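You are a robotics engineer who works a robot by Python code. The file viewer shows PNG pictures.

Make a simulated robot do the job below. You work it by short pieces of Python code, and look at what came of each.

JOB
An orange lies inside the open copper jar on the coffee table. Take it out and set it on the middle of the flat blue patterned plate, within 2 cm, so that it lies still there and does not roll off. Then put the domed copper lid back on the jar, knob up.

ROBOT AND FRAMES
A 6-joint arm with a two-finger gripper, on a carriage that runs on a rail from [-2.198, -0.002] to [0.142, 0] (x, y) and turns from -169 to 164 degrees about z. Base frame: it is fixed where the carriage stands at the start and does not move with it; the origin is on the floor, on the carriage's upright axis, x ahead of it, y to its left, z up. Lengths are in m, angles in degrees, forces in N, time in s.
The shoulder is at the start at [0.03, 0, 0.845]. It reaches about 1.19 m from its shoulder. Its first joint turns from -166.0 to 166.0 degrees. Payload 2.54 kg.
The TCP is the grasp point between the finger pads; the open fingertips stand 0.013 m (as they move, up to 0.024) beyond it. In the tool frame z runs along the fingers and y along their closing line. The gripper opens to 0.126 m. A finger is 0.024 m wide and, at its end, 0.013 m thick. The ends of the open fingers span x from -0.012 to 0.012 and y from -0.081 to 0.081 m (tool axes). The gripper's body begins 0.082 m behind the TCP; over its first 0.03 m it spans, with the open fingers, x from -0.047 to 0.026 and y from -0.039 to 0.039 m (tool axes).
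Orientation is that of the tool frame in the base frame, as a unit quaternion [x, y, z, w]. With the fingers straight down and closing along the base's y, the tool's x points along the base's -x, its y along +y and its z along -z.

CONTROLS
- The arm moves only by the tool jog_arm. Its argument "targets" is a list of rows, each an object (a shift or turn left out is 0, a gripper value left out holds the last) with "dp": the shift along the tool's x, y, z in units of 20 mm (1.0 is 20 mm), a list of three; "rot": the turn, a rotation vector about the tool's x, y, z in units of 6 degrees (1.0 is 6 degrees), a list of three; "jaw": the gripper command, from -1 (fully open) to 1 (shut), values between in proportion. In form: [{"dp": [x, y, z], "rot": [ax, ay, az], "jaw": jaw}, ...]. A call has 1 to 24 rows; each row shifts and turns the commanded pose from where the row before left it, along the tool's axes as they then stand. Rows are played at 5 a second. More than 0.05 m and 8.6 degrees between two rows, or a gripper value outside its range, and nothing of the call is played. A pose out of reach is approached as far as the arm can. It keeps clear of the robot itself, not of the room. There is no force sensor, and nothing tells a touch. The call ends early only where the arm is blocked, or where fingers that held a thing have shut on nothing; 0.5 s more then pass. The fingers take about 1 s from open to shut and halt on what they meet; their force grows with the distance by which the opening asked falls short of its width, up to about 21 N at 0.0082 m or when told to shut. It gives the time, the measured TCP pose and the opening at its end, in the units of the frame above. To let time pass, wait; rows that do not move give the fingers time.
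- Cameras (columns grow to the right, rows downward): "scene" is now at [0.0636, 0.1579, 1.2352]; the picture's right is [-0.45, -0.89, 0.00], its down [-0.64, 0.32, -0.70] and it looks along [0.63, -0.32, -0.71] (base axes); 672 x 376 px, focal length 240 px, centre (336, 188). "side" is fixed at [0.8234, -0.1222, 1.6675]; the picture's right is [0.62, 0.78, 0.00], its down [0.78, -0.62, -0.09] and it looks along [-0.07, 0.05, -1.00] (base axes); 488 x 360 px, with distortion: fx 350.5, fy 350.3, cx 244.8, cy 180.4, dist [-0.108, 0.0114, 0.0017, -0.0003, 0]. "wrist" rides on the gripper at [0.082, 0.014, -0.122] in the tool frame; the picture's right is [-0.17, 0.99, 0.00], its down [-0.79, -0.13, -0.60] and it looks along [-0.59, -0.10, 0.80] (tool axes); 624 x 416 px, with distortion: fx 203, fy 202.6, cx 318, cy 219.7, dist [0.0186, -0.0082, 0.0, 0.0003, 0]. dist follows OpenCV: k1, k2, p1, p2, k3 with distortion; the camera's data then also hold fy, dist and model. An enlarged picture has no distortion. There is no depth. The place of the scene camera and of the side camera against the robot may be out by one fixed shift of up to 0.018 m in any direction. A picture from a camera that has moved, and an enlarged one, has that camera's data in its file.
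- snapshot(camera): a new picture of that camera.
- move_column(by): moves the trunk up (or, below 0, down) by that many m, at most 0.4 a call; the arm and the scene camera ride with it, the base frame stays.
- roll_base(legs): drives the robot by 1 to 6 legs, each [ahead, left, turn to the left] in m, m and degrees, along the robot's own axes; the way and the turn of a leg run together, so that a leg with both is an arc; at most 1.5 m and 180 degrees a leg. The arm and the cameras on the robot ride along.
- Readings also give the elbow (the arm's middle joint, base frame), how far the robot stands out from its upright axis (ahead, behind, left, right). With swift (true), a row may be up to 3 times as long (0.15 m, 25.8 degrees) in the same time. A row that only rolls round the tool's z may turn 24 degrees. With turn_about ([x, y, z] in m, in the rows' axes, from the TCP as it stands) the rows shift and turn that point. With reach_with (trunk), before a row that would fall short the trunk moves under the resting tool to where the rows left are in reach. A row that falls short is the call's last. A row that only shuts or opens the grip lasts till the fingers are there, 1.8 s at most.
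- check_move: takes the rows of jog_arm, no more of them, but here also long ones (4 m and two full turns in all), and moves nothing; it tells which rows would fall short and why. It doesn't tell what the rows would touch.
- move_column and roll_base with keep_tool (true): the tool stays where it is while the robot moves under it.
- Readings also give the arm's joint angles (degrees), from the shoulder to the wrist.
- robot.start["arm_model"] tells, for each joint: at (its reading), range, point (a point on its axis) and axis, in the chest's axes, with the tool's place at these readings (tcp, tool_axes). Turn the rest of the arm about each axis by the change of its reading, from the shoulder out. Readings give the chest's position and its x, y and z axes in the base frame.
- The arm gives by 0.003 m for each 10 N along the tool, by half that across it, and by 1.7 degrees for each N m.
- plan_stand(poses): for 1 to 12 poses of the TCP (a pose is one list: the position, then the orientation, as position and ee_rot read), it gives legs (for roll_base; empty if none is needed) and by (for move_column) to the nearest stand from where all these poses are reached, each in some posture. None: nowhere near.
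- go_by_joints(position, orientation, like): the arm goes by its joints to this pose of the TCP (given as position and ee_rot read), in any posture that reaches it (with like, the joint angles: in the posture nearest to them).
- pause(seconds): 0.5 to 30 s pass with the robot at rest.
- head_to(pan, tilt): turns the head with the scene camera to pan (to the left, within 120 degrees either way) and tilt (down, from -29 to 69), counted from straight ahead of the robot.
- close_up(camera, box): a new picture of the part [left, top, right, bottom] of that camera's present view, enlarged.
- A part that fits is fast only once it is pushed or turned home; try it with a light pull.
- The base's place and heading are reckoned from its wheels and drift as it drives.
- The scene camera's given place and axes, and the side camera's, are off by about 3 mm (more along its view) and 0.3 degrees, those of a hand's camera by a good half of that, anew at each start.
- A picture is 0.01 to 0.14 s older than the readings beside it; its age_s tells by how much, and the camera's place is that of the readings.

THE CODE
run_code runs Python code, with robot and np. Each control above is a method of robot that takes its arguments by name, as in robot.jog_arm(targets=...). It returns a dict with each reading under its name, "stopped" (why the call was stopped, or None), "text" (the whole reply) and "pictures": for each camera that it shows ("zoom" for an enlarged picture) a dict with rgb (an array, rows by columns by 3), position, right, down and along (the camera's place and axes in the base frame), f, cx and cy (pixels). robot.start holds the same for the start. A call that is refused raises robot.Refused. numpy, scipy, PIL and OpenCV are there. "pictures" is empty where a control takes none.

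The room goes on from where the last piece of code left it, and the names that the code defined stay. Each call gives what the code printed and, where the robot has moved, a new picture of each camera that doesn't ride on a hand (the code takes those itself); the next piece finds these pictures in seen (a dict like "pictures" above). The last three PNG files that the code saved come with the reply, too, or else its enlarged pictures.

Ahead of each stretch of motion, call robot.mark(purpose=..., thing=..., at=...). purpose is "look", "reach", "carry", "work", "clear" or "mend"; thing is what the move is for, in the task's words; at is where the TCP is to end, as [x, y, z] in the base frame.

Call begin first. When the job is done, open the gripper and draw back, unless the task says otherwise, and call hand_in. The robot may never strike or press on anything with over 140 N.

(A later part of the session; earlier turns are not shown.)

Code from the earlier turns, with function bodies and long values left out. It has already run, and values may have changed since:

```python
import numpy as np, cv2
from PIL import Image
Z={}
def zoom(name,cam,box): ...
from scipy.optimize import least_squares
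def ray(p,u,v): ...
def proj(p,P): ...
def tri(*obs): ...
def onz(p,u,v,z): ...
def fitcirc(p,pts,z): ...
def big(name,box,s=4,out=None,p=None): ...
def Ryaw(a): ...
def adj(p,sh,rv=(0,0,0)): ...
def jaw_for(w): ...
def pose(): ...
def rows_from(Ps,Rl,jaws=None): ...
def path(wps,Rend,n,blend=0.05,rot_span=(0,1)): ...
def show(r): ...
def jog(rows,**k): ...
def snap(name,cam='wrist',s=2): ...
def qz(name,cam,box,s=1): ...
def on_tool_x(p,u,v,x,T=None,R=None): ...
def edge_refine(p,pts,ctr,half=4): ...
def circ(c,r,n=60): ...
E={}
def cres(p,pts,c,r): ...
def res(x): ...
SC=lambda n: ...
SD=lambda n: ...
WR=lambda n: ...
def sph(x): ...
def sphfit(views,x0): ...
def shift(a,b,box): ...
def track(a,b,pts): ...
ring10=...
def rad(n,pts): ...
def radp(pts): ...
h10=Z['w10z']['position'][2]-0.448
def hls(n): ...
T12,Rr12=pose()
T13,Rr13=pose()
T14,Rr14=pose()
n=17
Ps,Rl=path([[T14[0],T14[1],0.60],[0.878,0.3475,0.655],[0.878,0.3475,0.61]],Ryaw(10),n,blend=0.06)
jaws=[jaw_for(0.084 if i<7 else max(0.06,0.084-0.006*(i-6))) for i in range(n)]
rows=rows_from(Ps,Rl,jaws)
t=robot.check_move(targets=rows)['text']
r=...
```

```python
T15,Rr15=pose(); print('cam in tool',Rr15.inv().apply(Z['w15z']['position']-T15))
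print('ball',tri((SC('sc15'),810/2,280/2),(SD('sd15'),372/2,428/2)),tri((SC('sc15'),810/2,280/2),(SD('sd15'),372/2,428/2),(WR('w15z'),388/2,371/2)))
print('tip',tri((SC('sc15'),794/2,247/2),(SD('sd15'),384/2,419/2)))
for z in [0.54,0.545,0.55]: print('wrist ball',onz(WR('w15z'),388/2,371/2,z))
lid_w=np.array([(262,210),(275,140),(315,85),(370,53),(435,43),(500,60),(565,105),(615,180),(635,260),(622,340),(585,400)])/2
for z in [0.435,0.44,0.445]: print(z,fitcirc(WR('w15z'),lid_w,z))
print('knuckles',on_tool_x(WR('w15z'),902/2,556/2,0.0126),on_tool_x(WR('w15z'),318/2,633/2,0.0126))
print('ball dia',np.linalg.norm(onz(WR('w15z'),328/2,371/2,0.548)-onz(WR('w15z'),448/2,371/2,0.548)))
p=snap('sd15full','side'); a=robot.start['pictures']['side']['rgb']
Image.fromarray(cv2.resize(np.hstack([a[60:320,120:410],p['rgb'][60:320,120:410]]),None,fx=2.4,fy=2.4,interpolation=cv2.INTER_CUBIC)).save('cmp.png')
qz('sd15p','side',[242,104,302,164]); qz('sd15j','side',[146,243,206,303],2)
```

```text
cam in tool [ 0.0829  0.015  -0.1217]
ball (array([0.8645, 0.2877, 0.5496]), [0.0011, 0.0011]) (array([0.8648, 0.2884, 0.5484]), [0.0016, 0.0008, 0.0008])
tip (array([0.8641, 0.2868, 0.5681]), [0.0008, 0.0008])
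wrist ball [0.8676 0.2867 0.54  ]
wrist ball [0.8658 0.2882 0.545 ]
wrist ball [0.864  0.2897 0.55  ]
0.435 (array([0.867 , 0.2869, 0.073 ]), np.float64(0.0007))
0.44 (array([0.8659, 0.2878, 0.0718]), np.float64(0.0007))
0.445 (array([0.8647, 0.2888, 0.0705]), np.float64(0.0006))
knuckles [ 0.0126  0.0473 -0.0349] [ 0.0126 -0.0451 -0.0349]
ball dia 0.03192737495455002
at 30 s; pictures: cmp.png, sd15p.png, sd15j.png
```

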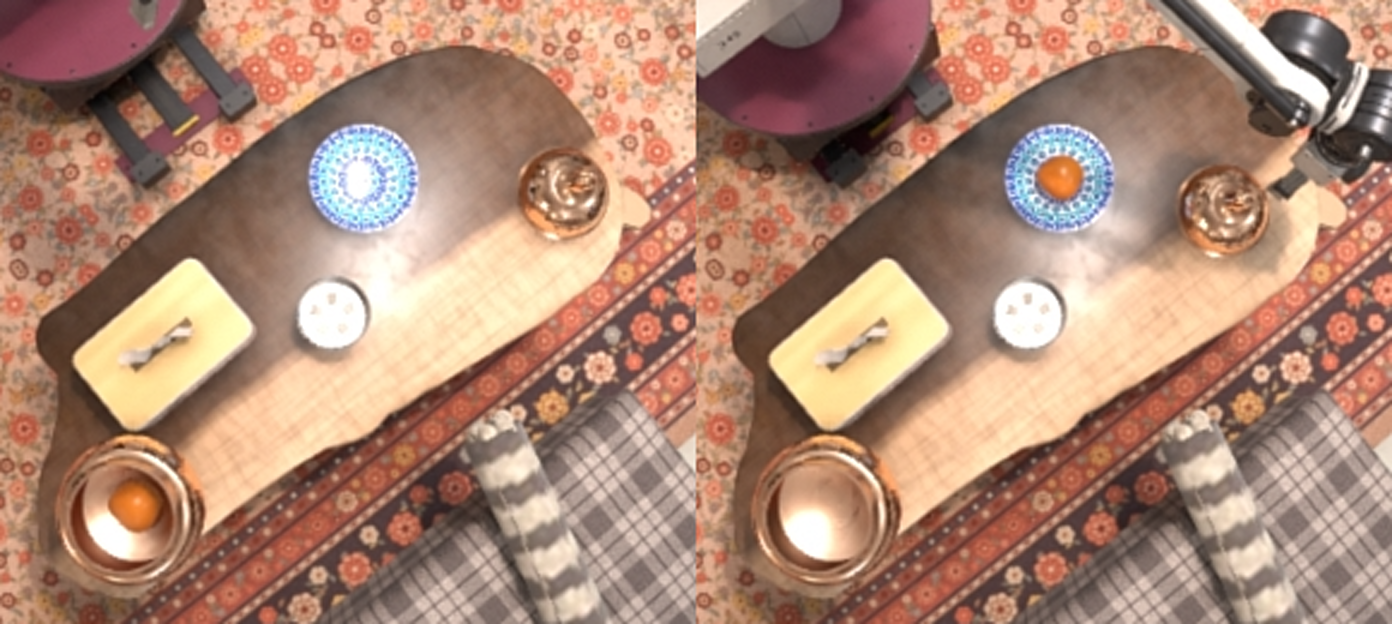

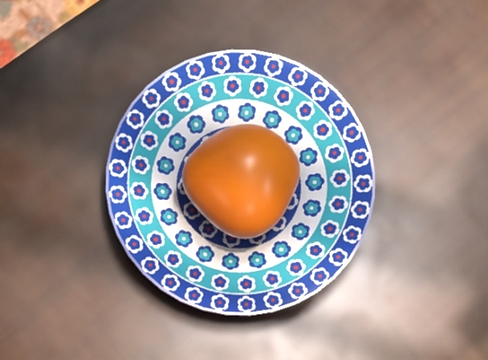

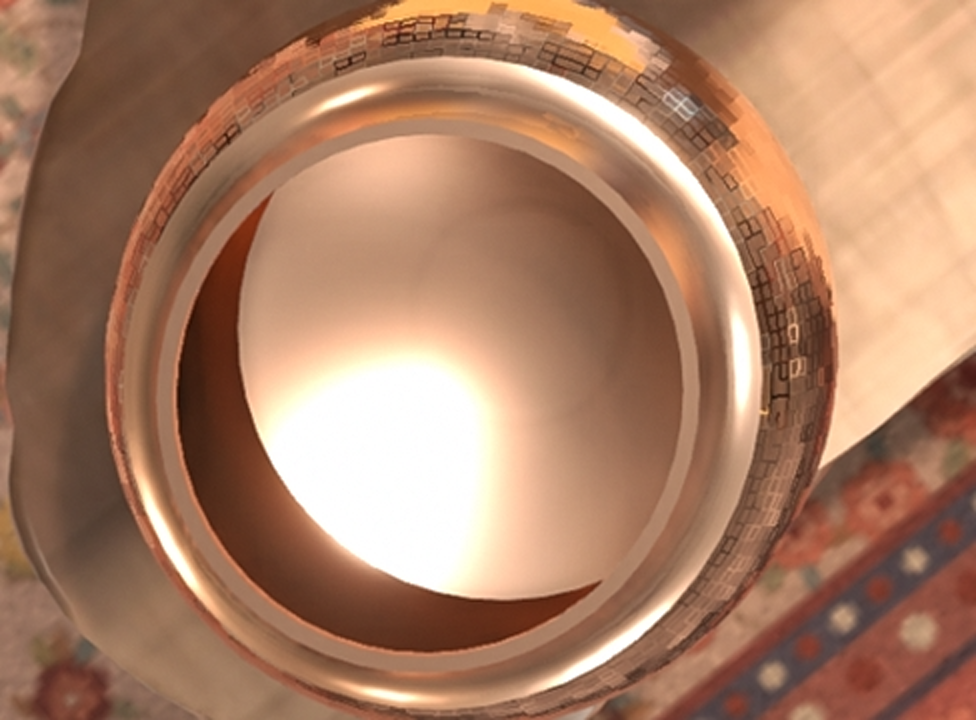

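```python
robot.mark(purpose='reach',thing='domed copper lid',at=[0.865,0.288,0.550])
Ps,Rl=path([[0.8648,0.2876,0.606],[0.8648,0.2876,0.550]],Rr15,11,blend=0.02)
r=jog(rows_from(Ps,Rl)); R16=dict(r)
qz('w16z','wrist',[190,50,460,290],2); qz('sc16','scene',[180,180,255,255],2); qz('sd16','side',[310,105,385,180],2)
```

```text
stopped None t 33.0 pos [0.865, 0.286, 0.5511] rot vs down [0.23 0.11 9.76] grip 0.0585 joints [-22.1, 55.9, 0.0, 133.7, 0.2, 90.0, 12.1] base [0.1226, -0.0012, -0.2] chest [0.1217, -0.0003, 0.8207]
at 33 s; pictures: scene, side, w16z.png, sc16.png, sd16.png
```

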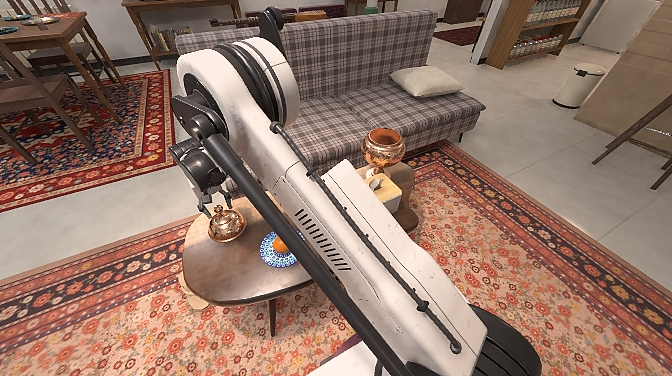

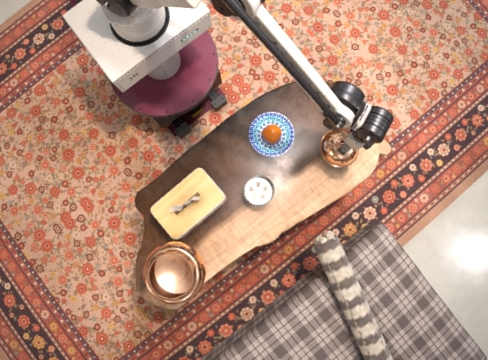

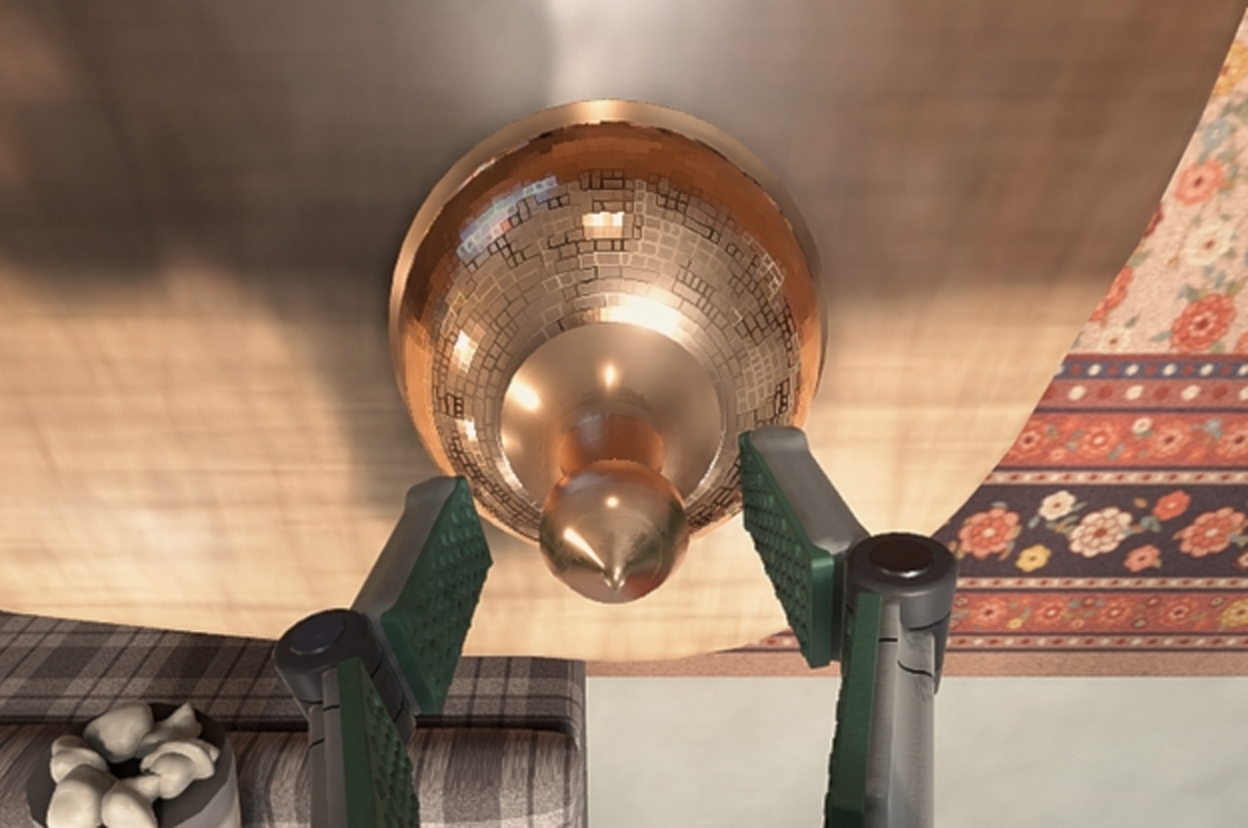

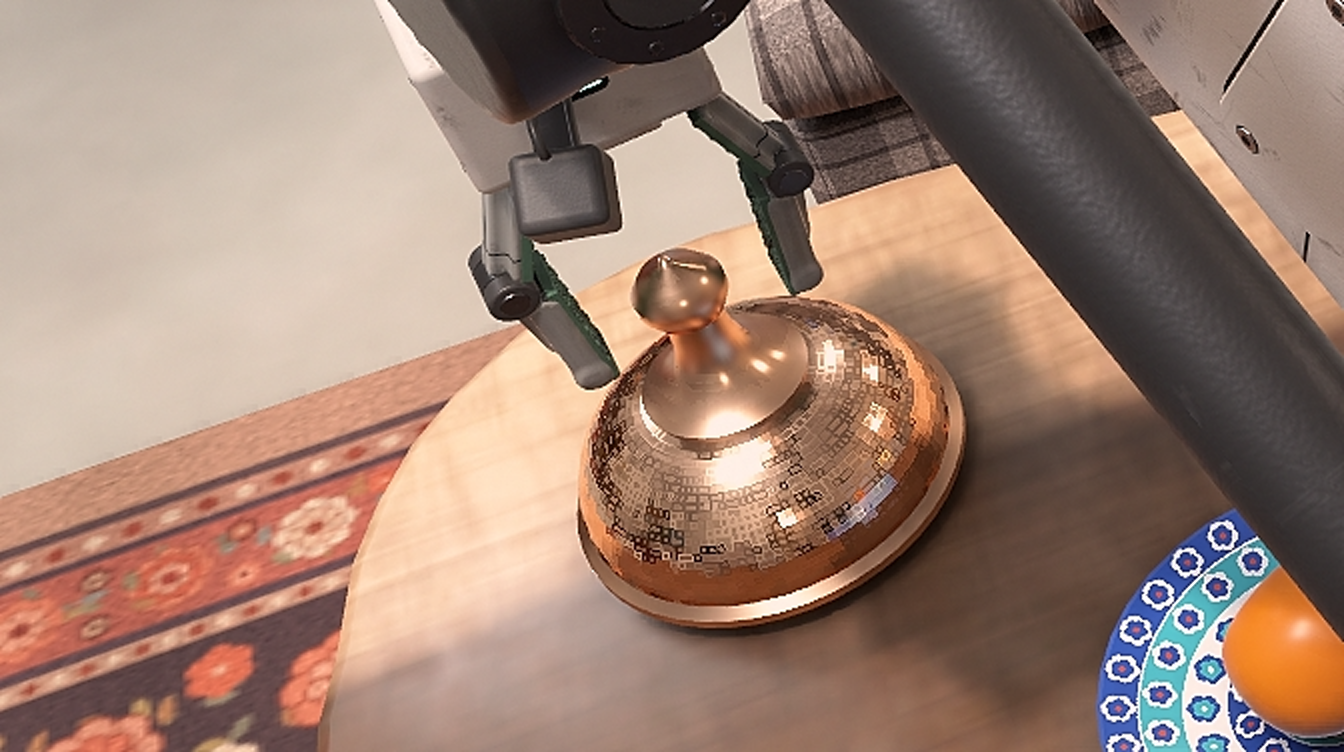

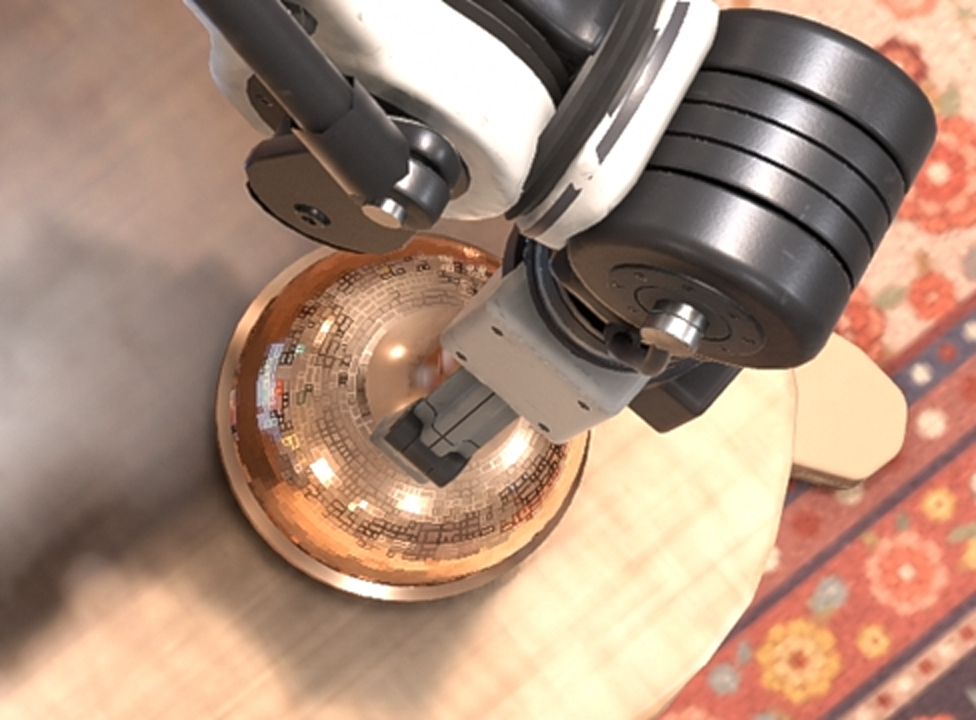

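```python
T16,Rr16=pose()
b,e=tri((WR('w16z'),614/2,531/2),(SD('sd15'),372/2,428/2),(SC('sc16'),680/2,291/2)); bt=Rr16.inv().apply(b-T16)
kn=(on_tool_x(WR('w16z'),902/2,556/2,0.0126)+on_tool_x(WR('w16z'),318/2,633/2,0.0126))/2
print(b,e,bt,kn)
if abs(bt[0])<0.003 and abs(bt[1]-kn[1])<0.003:
    r=jog([{'jaw':jaw_for(0.042)},{'jaw':1.0},{}]); R17=dict(r)
    qz('w17z','wrist',[190,50,460,290],2); qz('sc17','scene',[185,185,248,248],2)
```

```text
[0.8646 0.2879 0.5495] [0.0003, 0.0009, 0.0011] [0.0001 0.0019 0.0016] [ 0.0126  0.0008 -0.0365]
stopped None t 34.3 pos [0.865, 0.2862, 0.551] rot vs down [0.23 0.11 9.76] grip 0.0235 joints [-22.1, 55.9, 0.0, 133.7, 0.2, 90.0, 12.1] base [0.1226, -0.0012, -0.2] chest [0.1217, -0.0003, 0.8207]
at 34 s; pictures: scene, side, w17z.png, sc17.png
```

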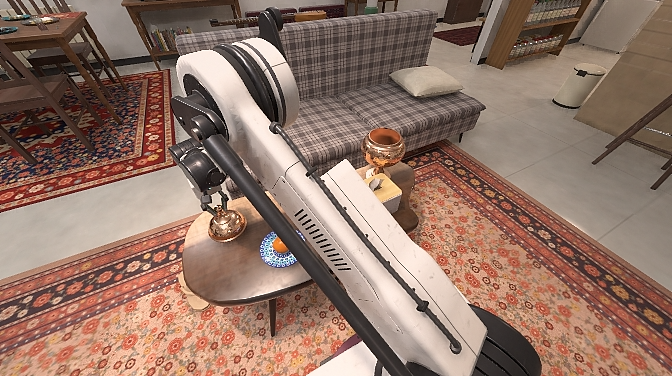

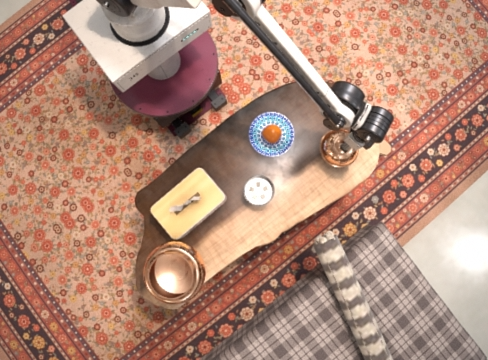

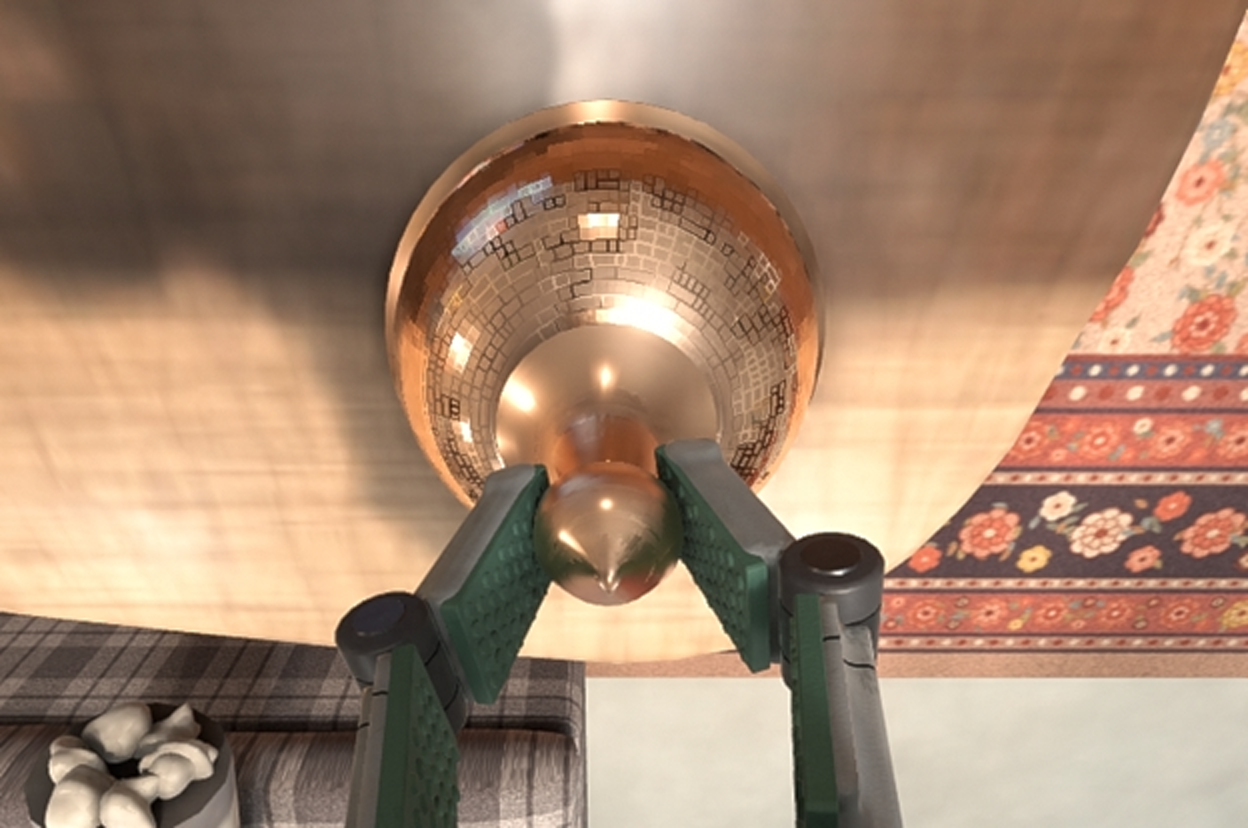

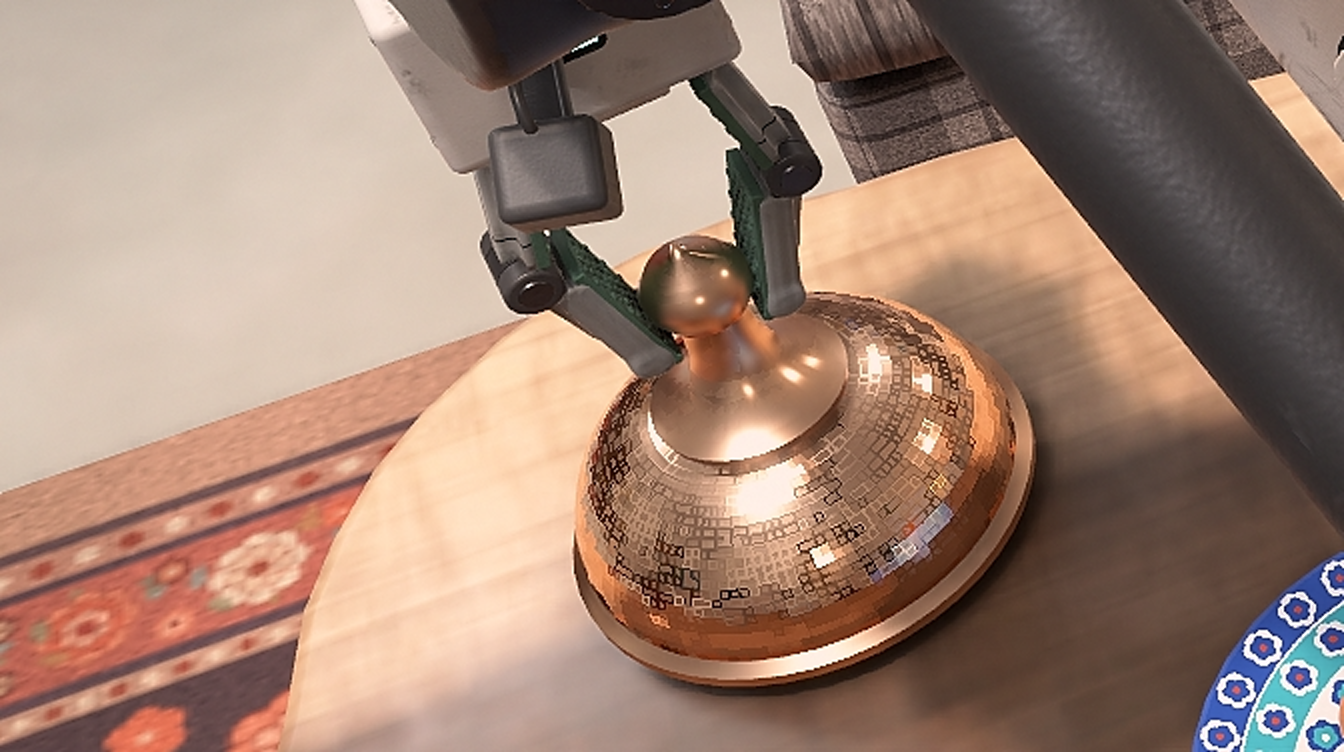

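```python
T17,Rr17=pose()
robot.mark(purpose='carry',thing='domed copper lid',at=[0.845,-0.395,0.768])
Ps,Rl=path([T17+[0,0,0.08]],Rr17,7)
r=jog(rows_from(Ps,Rl)); R18=dict(r)
qz('w18z','wrist',[190,50,460,290],2)
lp=np.array([(600,182),(520,215),(660,190),(452,407),(778,400),(580,280)])/2
dd=track('w17z','w18z',lp)-lp; print(dd)
if r['stopped'] is None and r['grip_width']>0.018 and np.median(np.linalg.norm(dd,axis=1))<6:
    Ps,Rl=path([[0.863,0.26,0.76],[0.85,-0.2,0.835],[0.8452,-0.3948,0.835],[0.8452,-0.3948,0.797]],Rr17,24,blend=0.07)
    rows=rows_from(Ps,Rl); t=robot.check_move(targets=rows)['text']; print(max(np.linalg.norm(r_['dp']) for r_ in rows)*0.02,t)
    if t.startswith('every'):
        r=jog(rows); R19=dict(r)
        qz('w19z','wrist',[190,50,460,290],2); qz('sc19','scene',[345,88,425,168],2); qz('sd19','side',[130,238,215,323],2)
```

```text
stopped None t 36.1 pos [0.8663, 0.2872, 0.6317] rot vs down [0.23 0.11 9.76] grip 0.0235 joints [-22.0, 49.1, 0.0, 126.9, 0.2, 90.0, 12.1] base [0.1226, -0.0012, -0.2] chest [0.1217, -0.0003, 0.8207]
[[  0.0476  -0.2429]
 [ -3.1336  -9.4296]
 [  0.0778  -0.0985]
 [ -0.1151   0.0926]
 [ 13.5958 -27.6641]
 [  0.1257  -0.516 ]]
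0.04458342985452708 every row is in reach
stopped None t 41.3 pos [0.8466, -0.3945, 0.7976] rot vs down [0.23 0.11 9.76] grip 0.0235 joints [29.5, 42.6, 0.0, 106.6, 0.1, 90.1, -39.5] base [0.1226, -0.0012, -0.2] chest [0.1217, -0.0003, 0.8207]
at 41 s; pictures: scene, side, w19z.png, sc19.png, sd19.png
```

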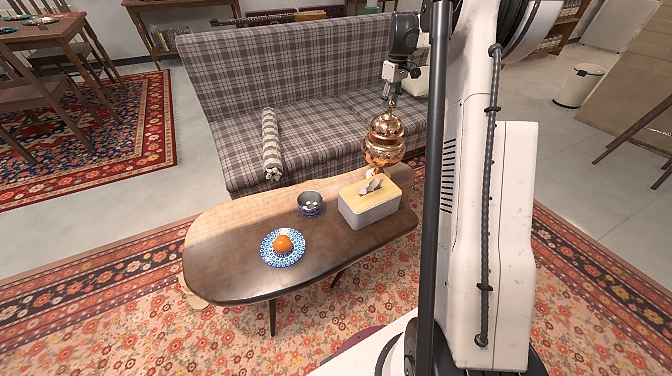

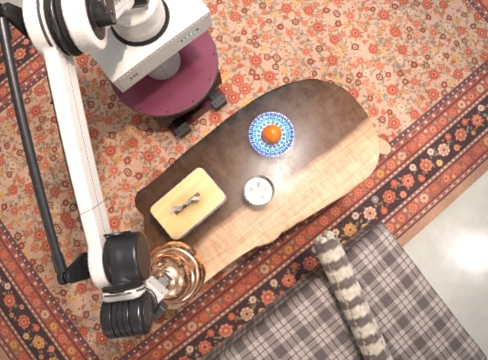

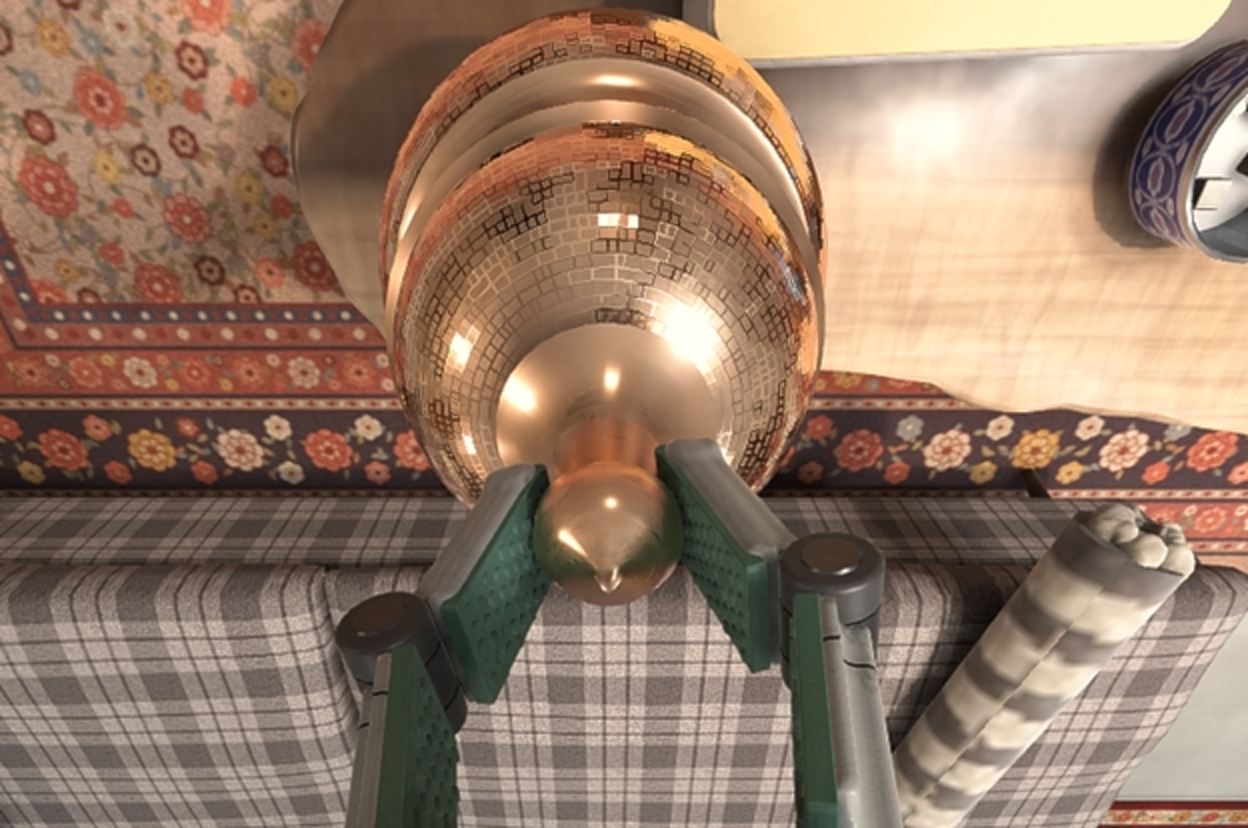

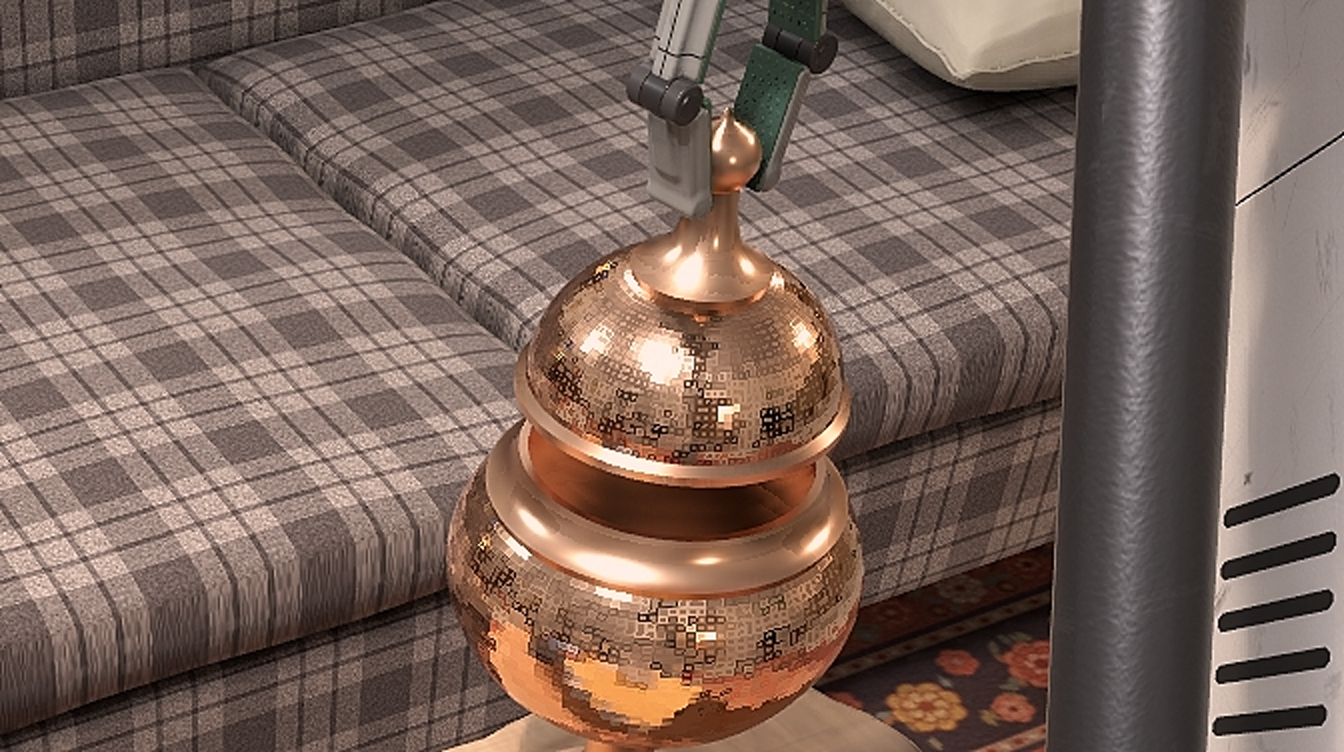

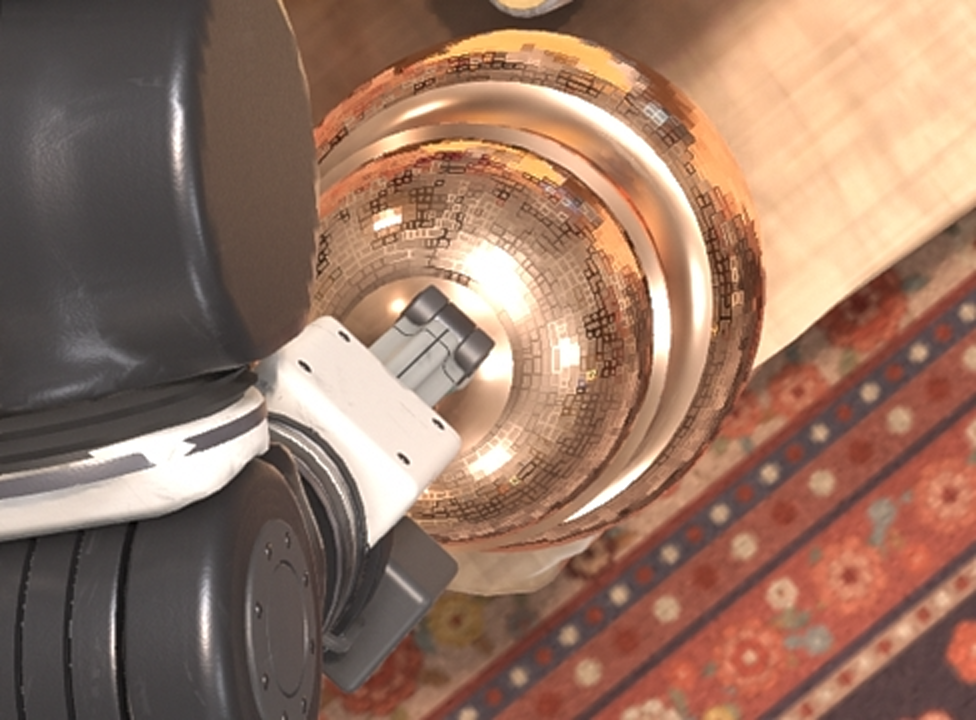

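```python
T19,Rr19=pose()
qz('sc19b','scene',[352,100,415,163],2); qz('sd19b','side',[146,243,206,303],2); qz('w19b','wrist',[250,45,400,175],2)
big('sc19b',[200,110,480,280],5)
```

```text
at 41 s; pictures: sd19b.png, w19b.png, sc19b_big.png
```

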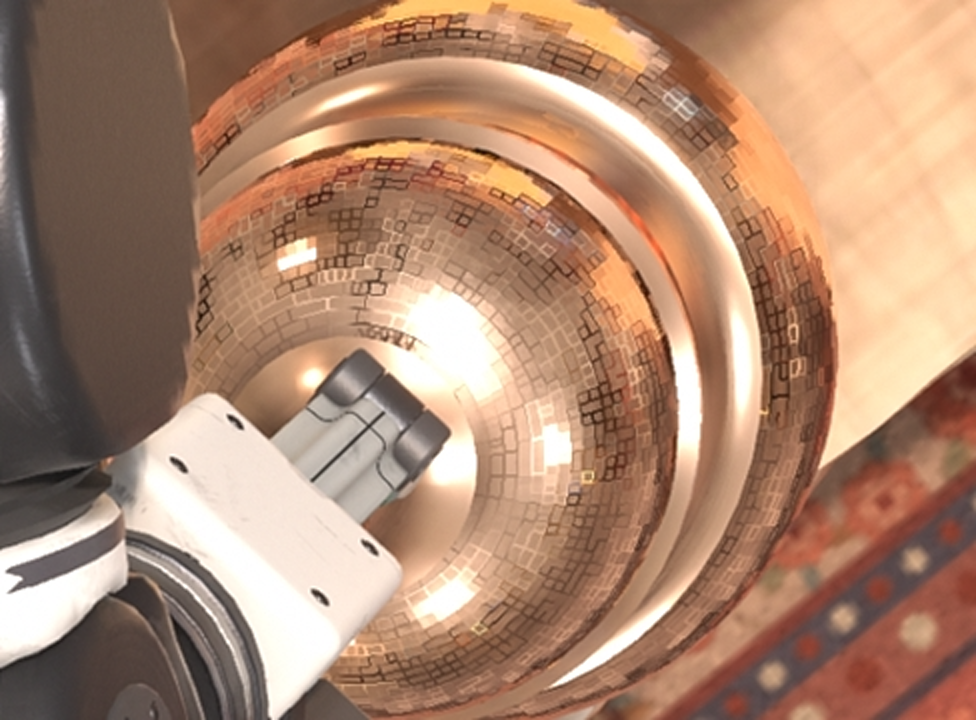

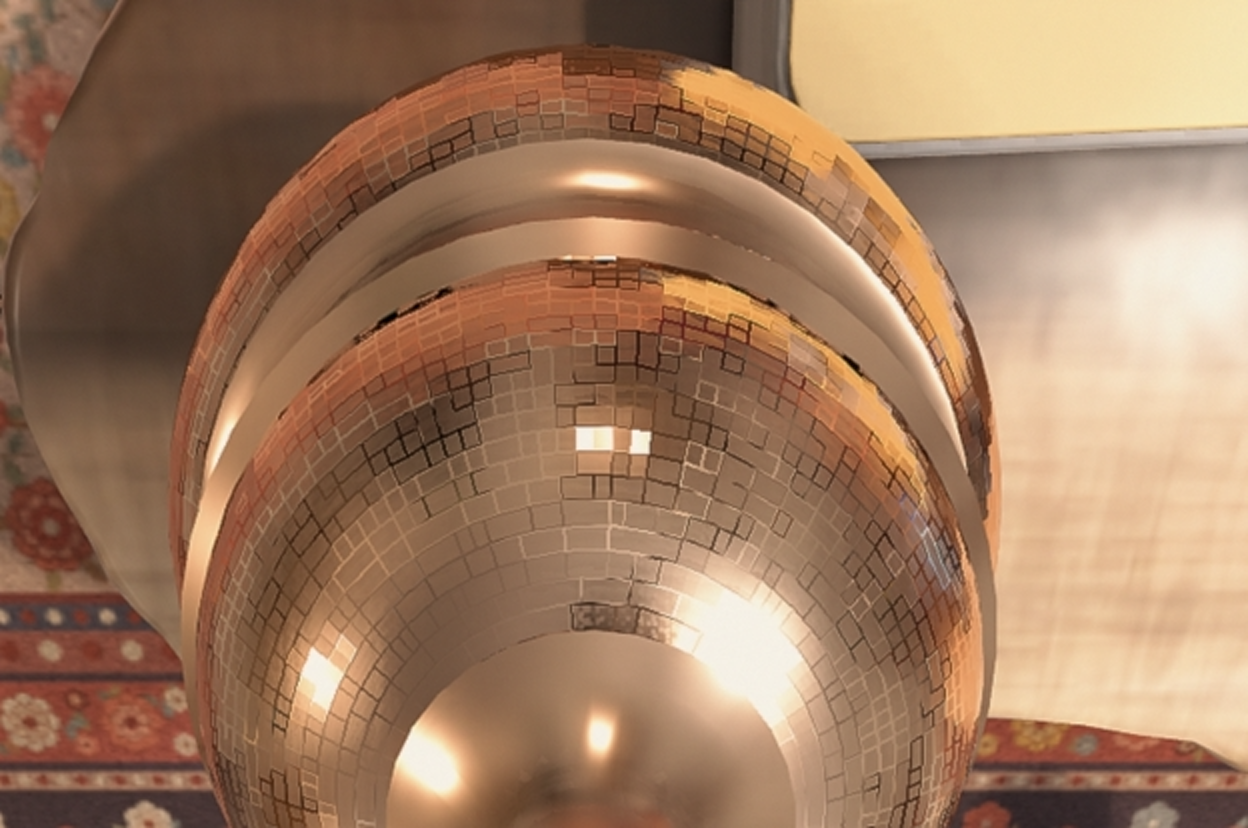

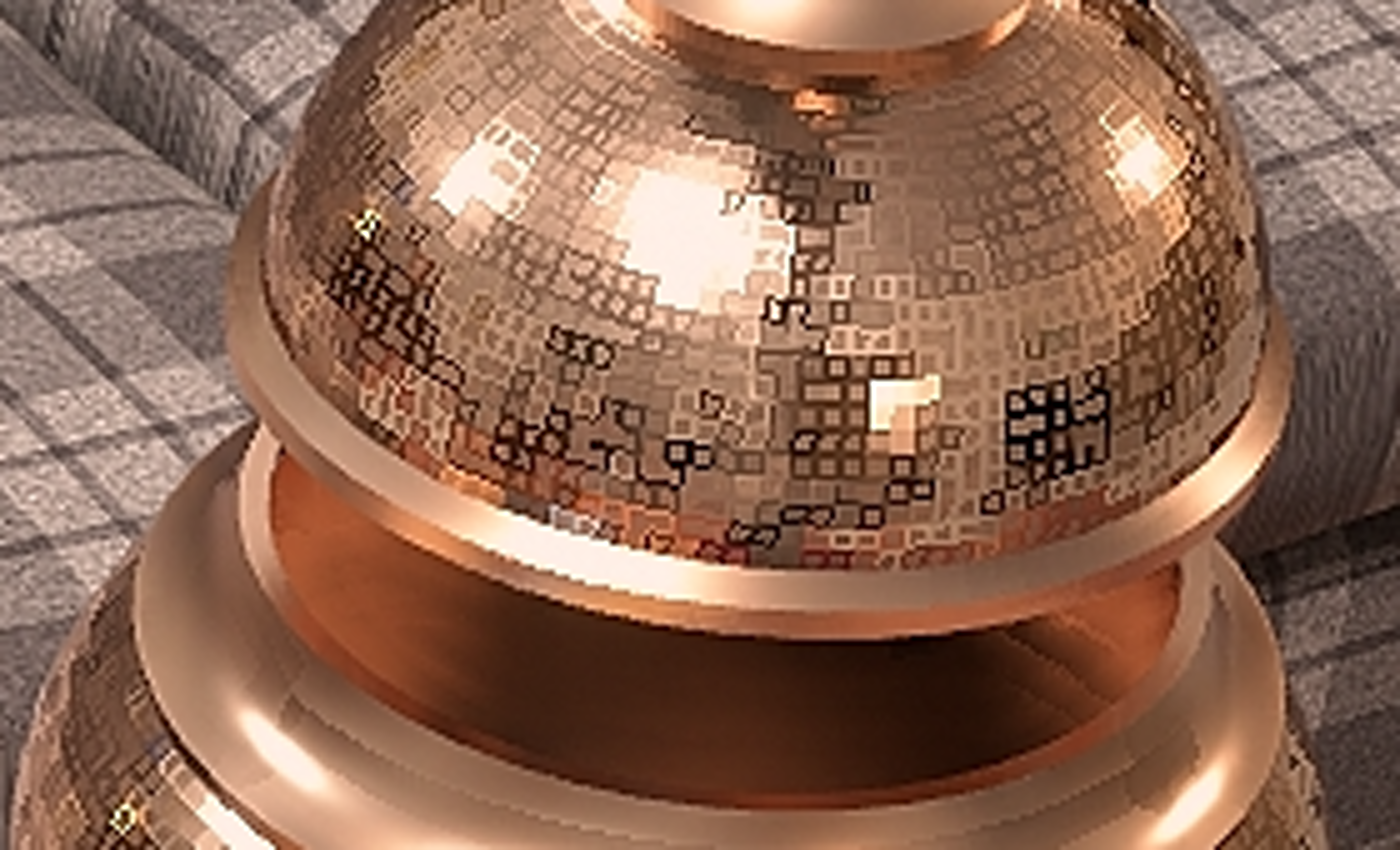

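```python
o5=np.array([200,110])
fl_sc=o5+np.array([(252,210),(226,290),(240,365),(300,440),(400,510),(520,562),(650,594),(800,612),(920,609),(1050,589),(1170,545),(1250,480),(1292,380)])/5
rm_sc=o5+np.array([(270,500),(285,570),(340,640),(450,725),(600,782),(780,808),(930,802),(1060,760),(1150,690),(1182,600)])/5
fl_sd=np.array([(205,192),(260,146),(330,122),(400,116),(470,126),(540,152),(600,195),(650,255),(688,330),(701,410),(690,500),(658,575),(610,635)])/2
co_sd=np.array([(230,143),(300,92),(370,66),(450,56),(540,69),(620,104),(690,168),(740,255),(762,360),(752,470),(720,550),(660,625)])/2
fl_w=np.array([(181,630),(190,540),(215,465),(262,380),(340,300),(420,253),(510,225),(600,217),(690,229),(770,261),(850,315),(915,385),(965,470),(992,570),(996,660)])/2
co_w=np.array([(207,460),(235,370),(290,285),(370,208),(450,165),(530,144),(610,139),(700,156),(780,194),(860,258),(920,335),(955,410)])/2
def fit3(views,x0,r=None):
    f=lambda x:np.concatenate([cres(p,pts,x[:3],x[3] if r is None else r)*w for p,pts,w in views]+[[1e-6*x[3]]])
    s=least_squares(f,x0); return s.x,np.abs(s.fun).max()
print('flange',fit3([(SC('sc19b'),fl_sc,0.6),(SD('sd19b'),fl_sd,1)],[0.845,-0.394,0.69,0.07]))
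print('flange3',fit3([(SC('sc19b'),fl_sc,0.6),(SD('sd19b'),fl_sd,1),(WR('w19b'),fl_w,1)],[0.845,-0.394,0.69,0.07]))
print('rim',fit3([(SC('sc19b'),rm_sc,0.6),(SD('sd_jar2'),E['sd_jar2'],1)],[0.845,-0.394,0.66,0.06]))
for z in [0.690,0.692,0.694]: print('flange',z,fitcirc(SD('sd19b'),fl_sd,z),fitcirc(SC('sc19b'),fl_sc,z),fitcirc(WR('w19b'),fl_w,z))
for z in [0.636,0.640,0.644]: print('collar',z,fitcirc(SD('sd19b'),co_sd,z),fitcirc(WR('w19b'),co_w,z))
```

```text
flange (array([ 0.845 , -0.3944,  0.6921,  0.0706]), np.float64(0.001440142036307726))
flange3 (array([ 0.8453, -0.3938,  0.6919,  0.0701]), np.float64(0.002103170834757931))
rim (array([ 0.845 , -0.3948,  0.6561,  0.0617]), np.float64(0.0012191671134592422))
flange 0.69 (array([ 0.845 , -0.3959,  0.0713]), np.float64(0.001)) (array([ 0.8475, -0.3958,  0.0704]), np.float64(0.0007)) (array([ 0.847 , -0.3937,  0.0712]), np.float64(0.0003))
flange 0.692 (array([ 0.845 , -0.3953,  0.0712]), np.float64(0.001)) (array([ 0.8449, -0.3936,  0.0701]), np.float64(0.0007)) (array([ 0.8463, -0.3937,  0.0706]), np.float64(0.0003))
flange 0.694 (array([ 0.845 , -0.3947,  0.071 ]), np.float64(0.001)) (array([ 0.8424, -0.3914,  0.0698]), np.float64(0.0007)) (array([ 0.8456, -0.3937,  0.07  ]), np.float64(0.0003))
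collar 0.636 (array([ 0.8453, -0.3963,  0.0802]), np.float64(0.0007)) (array([ 0.8477, -0.3934,  0.0809]), np.float64(0.0003))
collar 0.64 (array([ 0.8452, -0.3952,  0.0798]), np.float64(0.0007)) (array([ 0.8465, -0.3935,  0.0797]), np.float64(0.0003))
collar 0.644 (array([ 0.8452, -0.3941,  0.0795]), np.float64(0.0006)) (array([ 0.8454, -0.3935,  0.0786]), np.float64(0.0003))
at 41 s; pictures: none, as the robot has not moved
```

```python
Ps=[T19-[0,0,d] for d in [0.004,0.011,0.017,0.022,0.0255,0.0285,0.031,0.033,0.034]]
r=jog(rows_from(Ps,[Rr19]*len(Ps))); R20=dict(r)
qz('w20z','wrist',[190,50,460,290],2); qz('sc20','scene',[352,100,415,163],2); qz('sd20','side',[146,243,206,303],2)
```

```text
stopped None t 43.4 pos [0.8449, -0.395, 0.7662] rot vs down [0.11 0.11 9.87] grip 0.0219 joints [29.5, 43.8, 0.0, 110.1, 0.1, 90.1, -39.6] base [0.1226, -0.0012, -0.2] chest [0.1214, -0.0002, 0.8207]
at 43 s; pictures: scene, side, w20z.png, sc20.png, sd20.png
```

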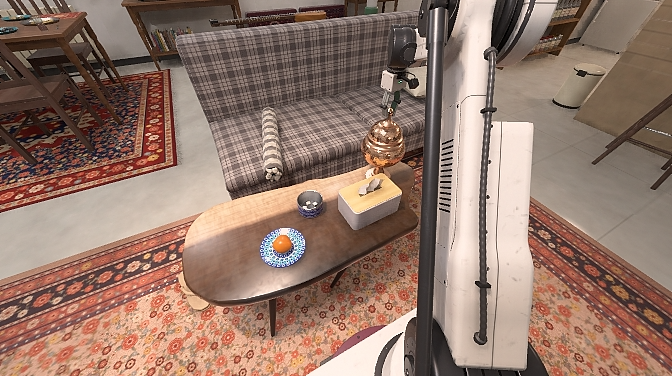

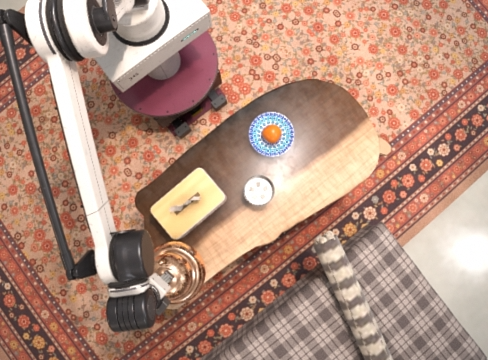

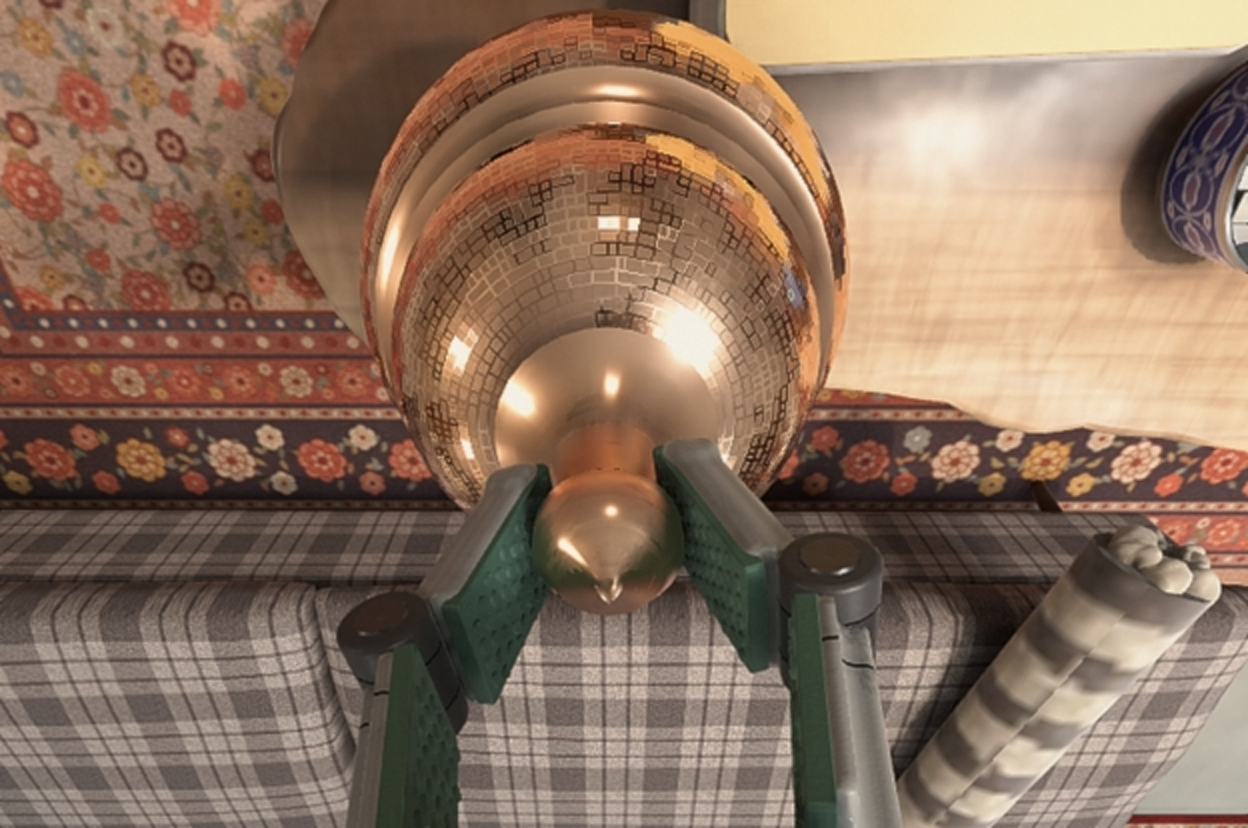

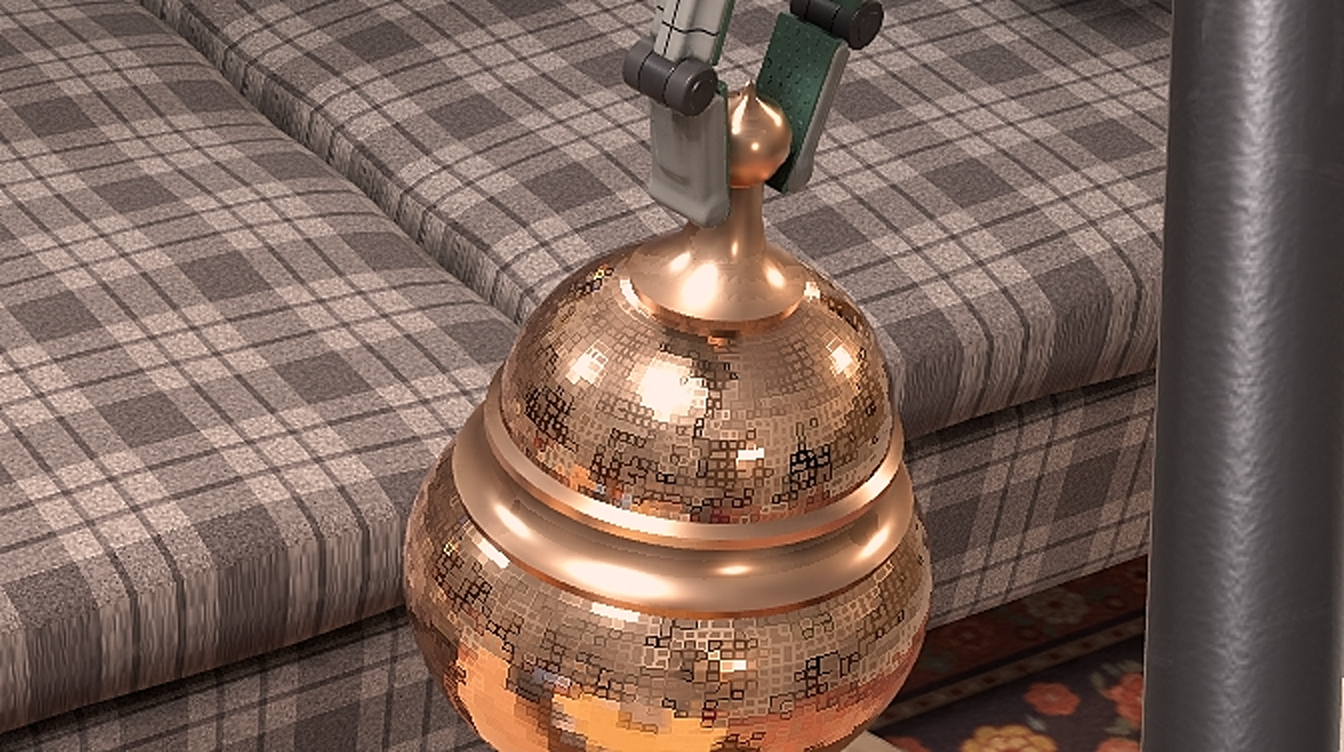

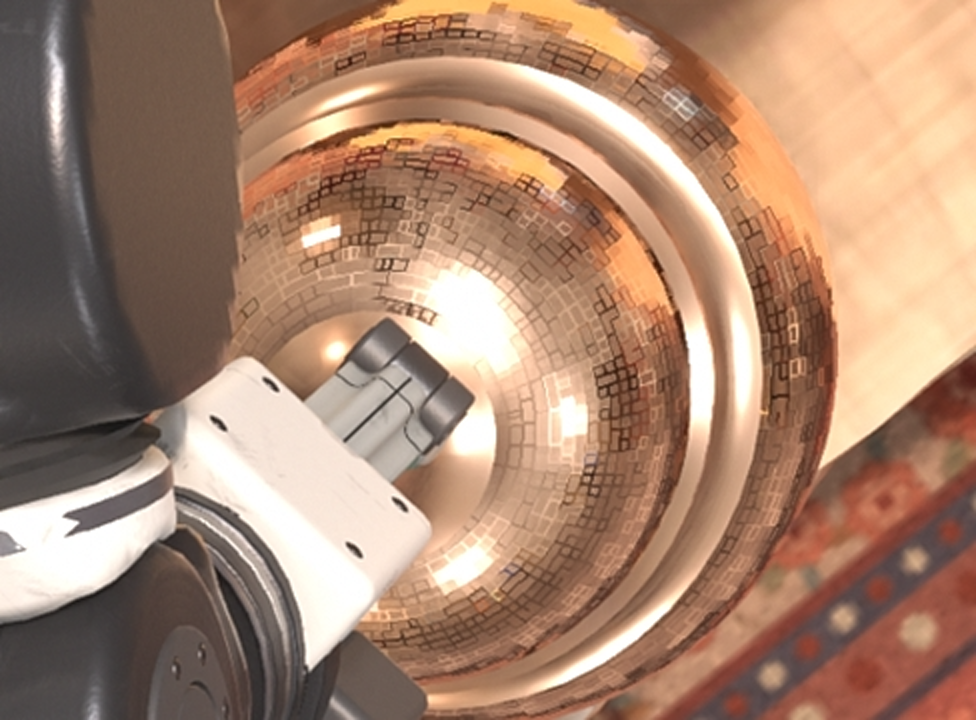

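```python
T20,Rr20=pose()
fl_sd20=np.array([(250,143),(300,115),(360,100),(420,96),(490,106),(560,133),(620,178),(668,235),(702,310),(714,390),(703,475),(668,555),(610,622),(540,662),(450,680)])/2
fl_sc20=np.array([(484,415),(490,445),(515,475),(560,503),(620,526),(700,540),(770,538),(830,524),(875,500),(903,455)])/2
print(fit3([(SC('sc20'),fl_sc20,0.6),(SD('sd20'),fl_sd20,1)],[0.845,-0.394,0.66,0.07]))
fb=o5+np.array([(255,415),(330,490),(440,555),(580,603),(720,632),(860,641),(980,630),(1100,600),(1200,550)])/5
for z in [0.686,0.687,0.688,0.689]: print('flange underside (hover)',z,fitcirc(SC('sc19b'),fb,z))
im=cv2.resize(Z['sc20']['rgb'][160:320,205:485],None,fx=5,fy=5,interpolation=cv2.INTER_CUBIC); Image.fromarray(im).save('seat.png')
```

```text
(array([ 0.8429, -0.394 ,  0.665 ,  0.0708]), np.float64(0.0022502963674749243))
flange underside (hover) 0.686 (array([ 0.8487, -0.3976,  0.072 ]), np.float64(0.0005))
flange underside (hover) 0.687 (array([ 0.8475, -0.3965,  0.0719]), np.float64(0.0005))
flange underside (hover) 0.688 (array([ 0.8462, -0.3954,  0.0717]), np.float64(0.0005))
flange underside (hover) 0.689 (array([ 0.845 , -0.3944,  0.0716]), np.float64(0.0005))
at 43 s; pictures: seat.png
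```

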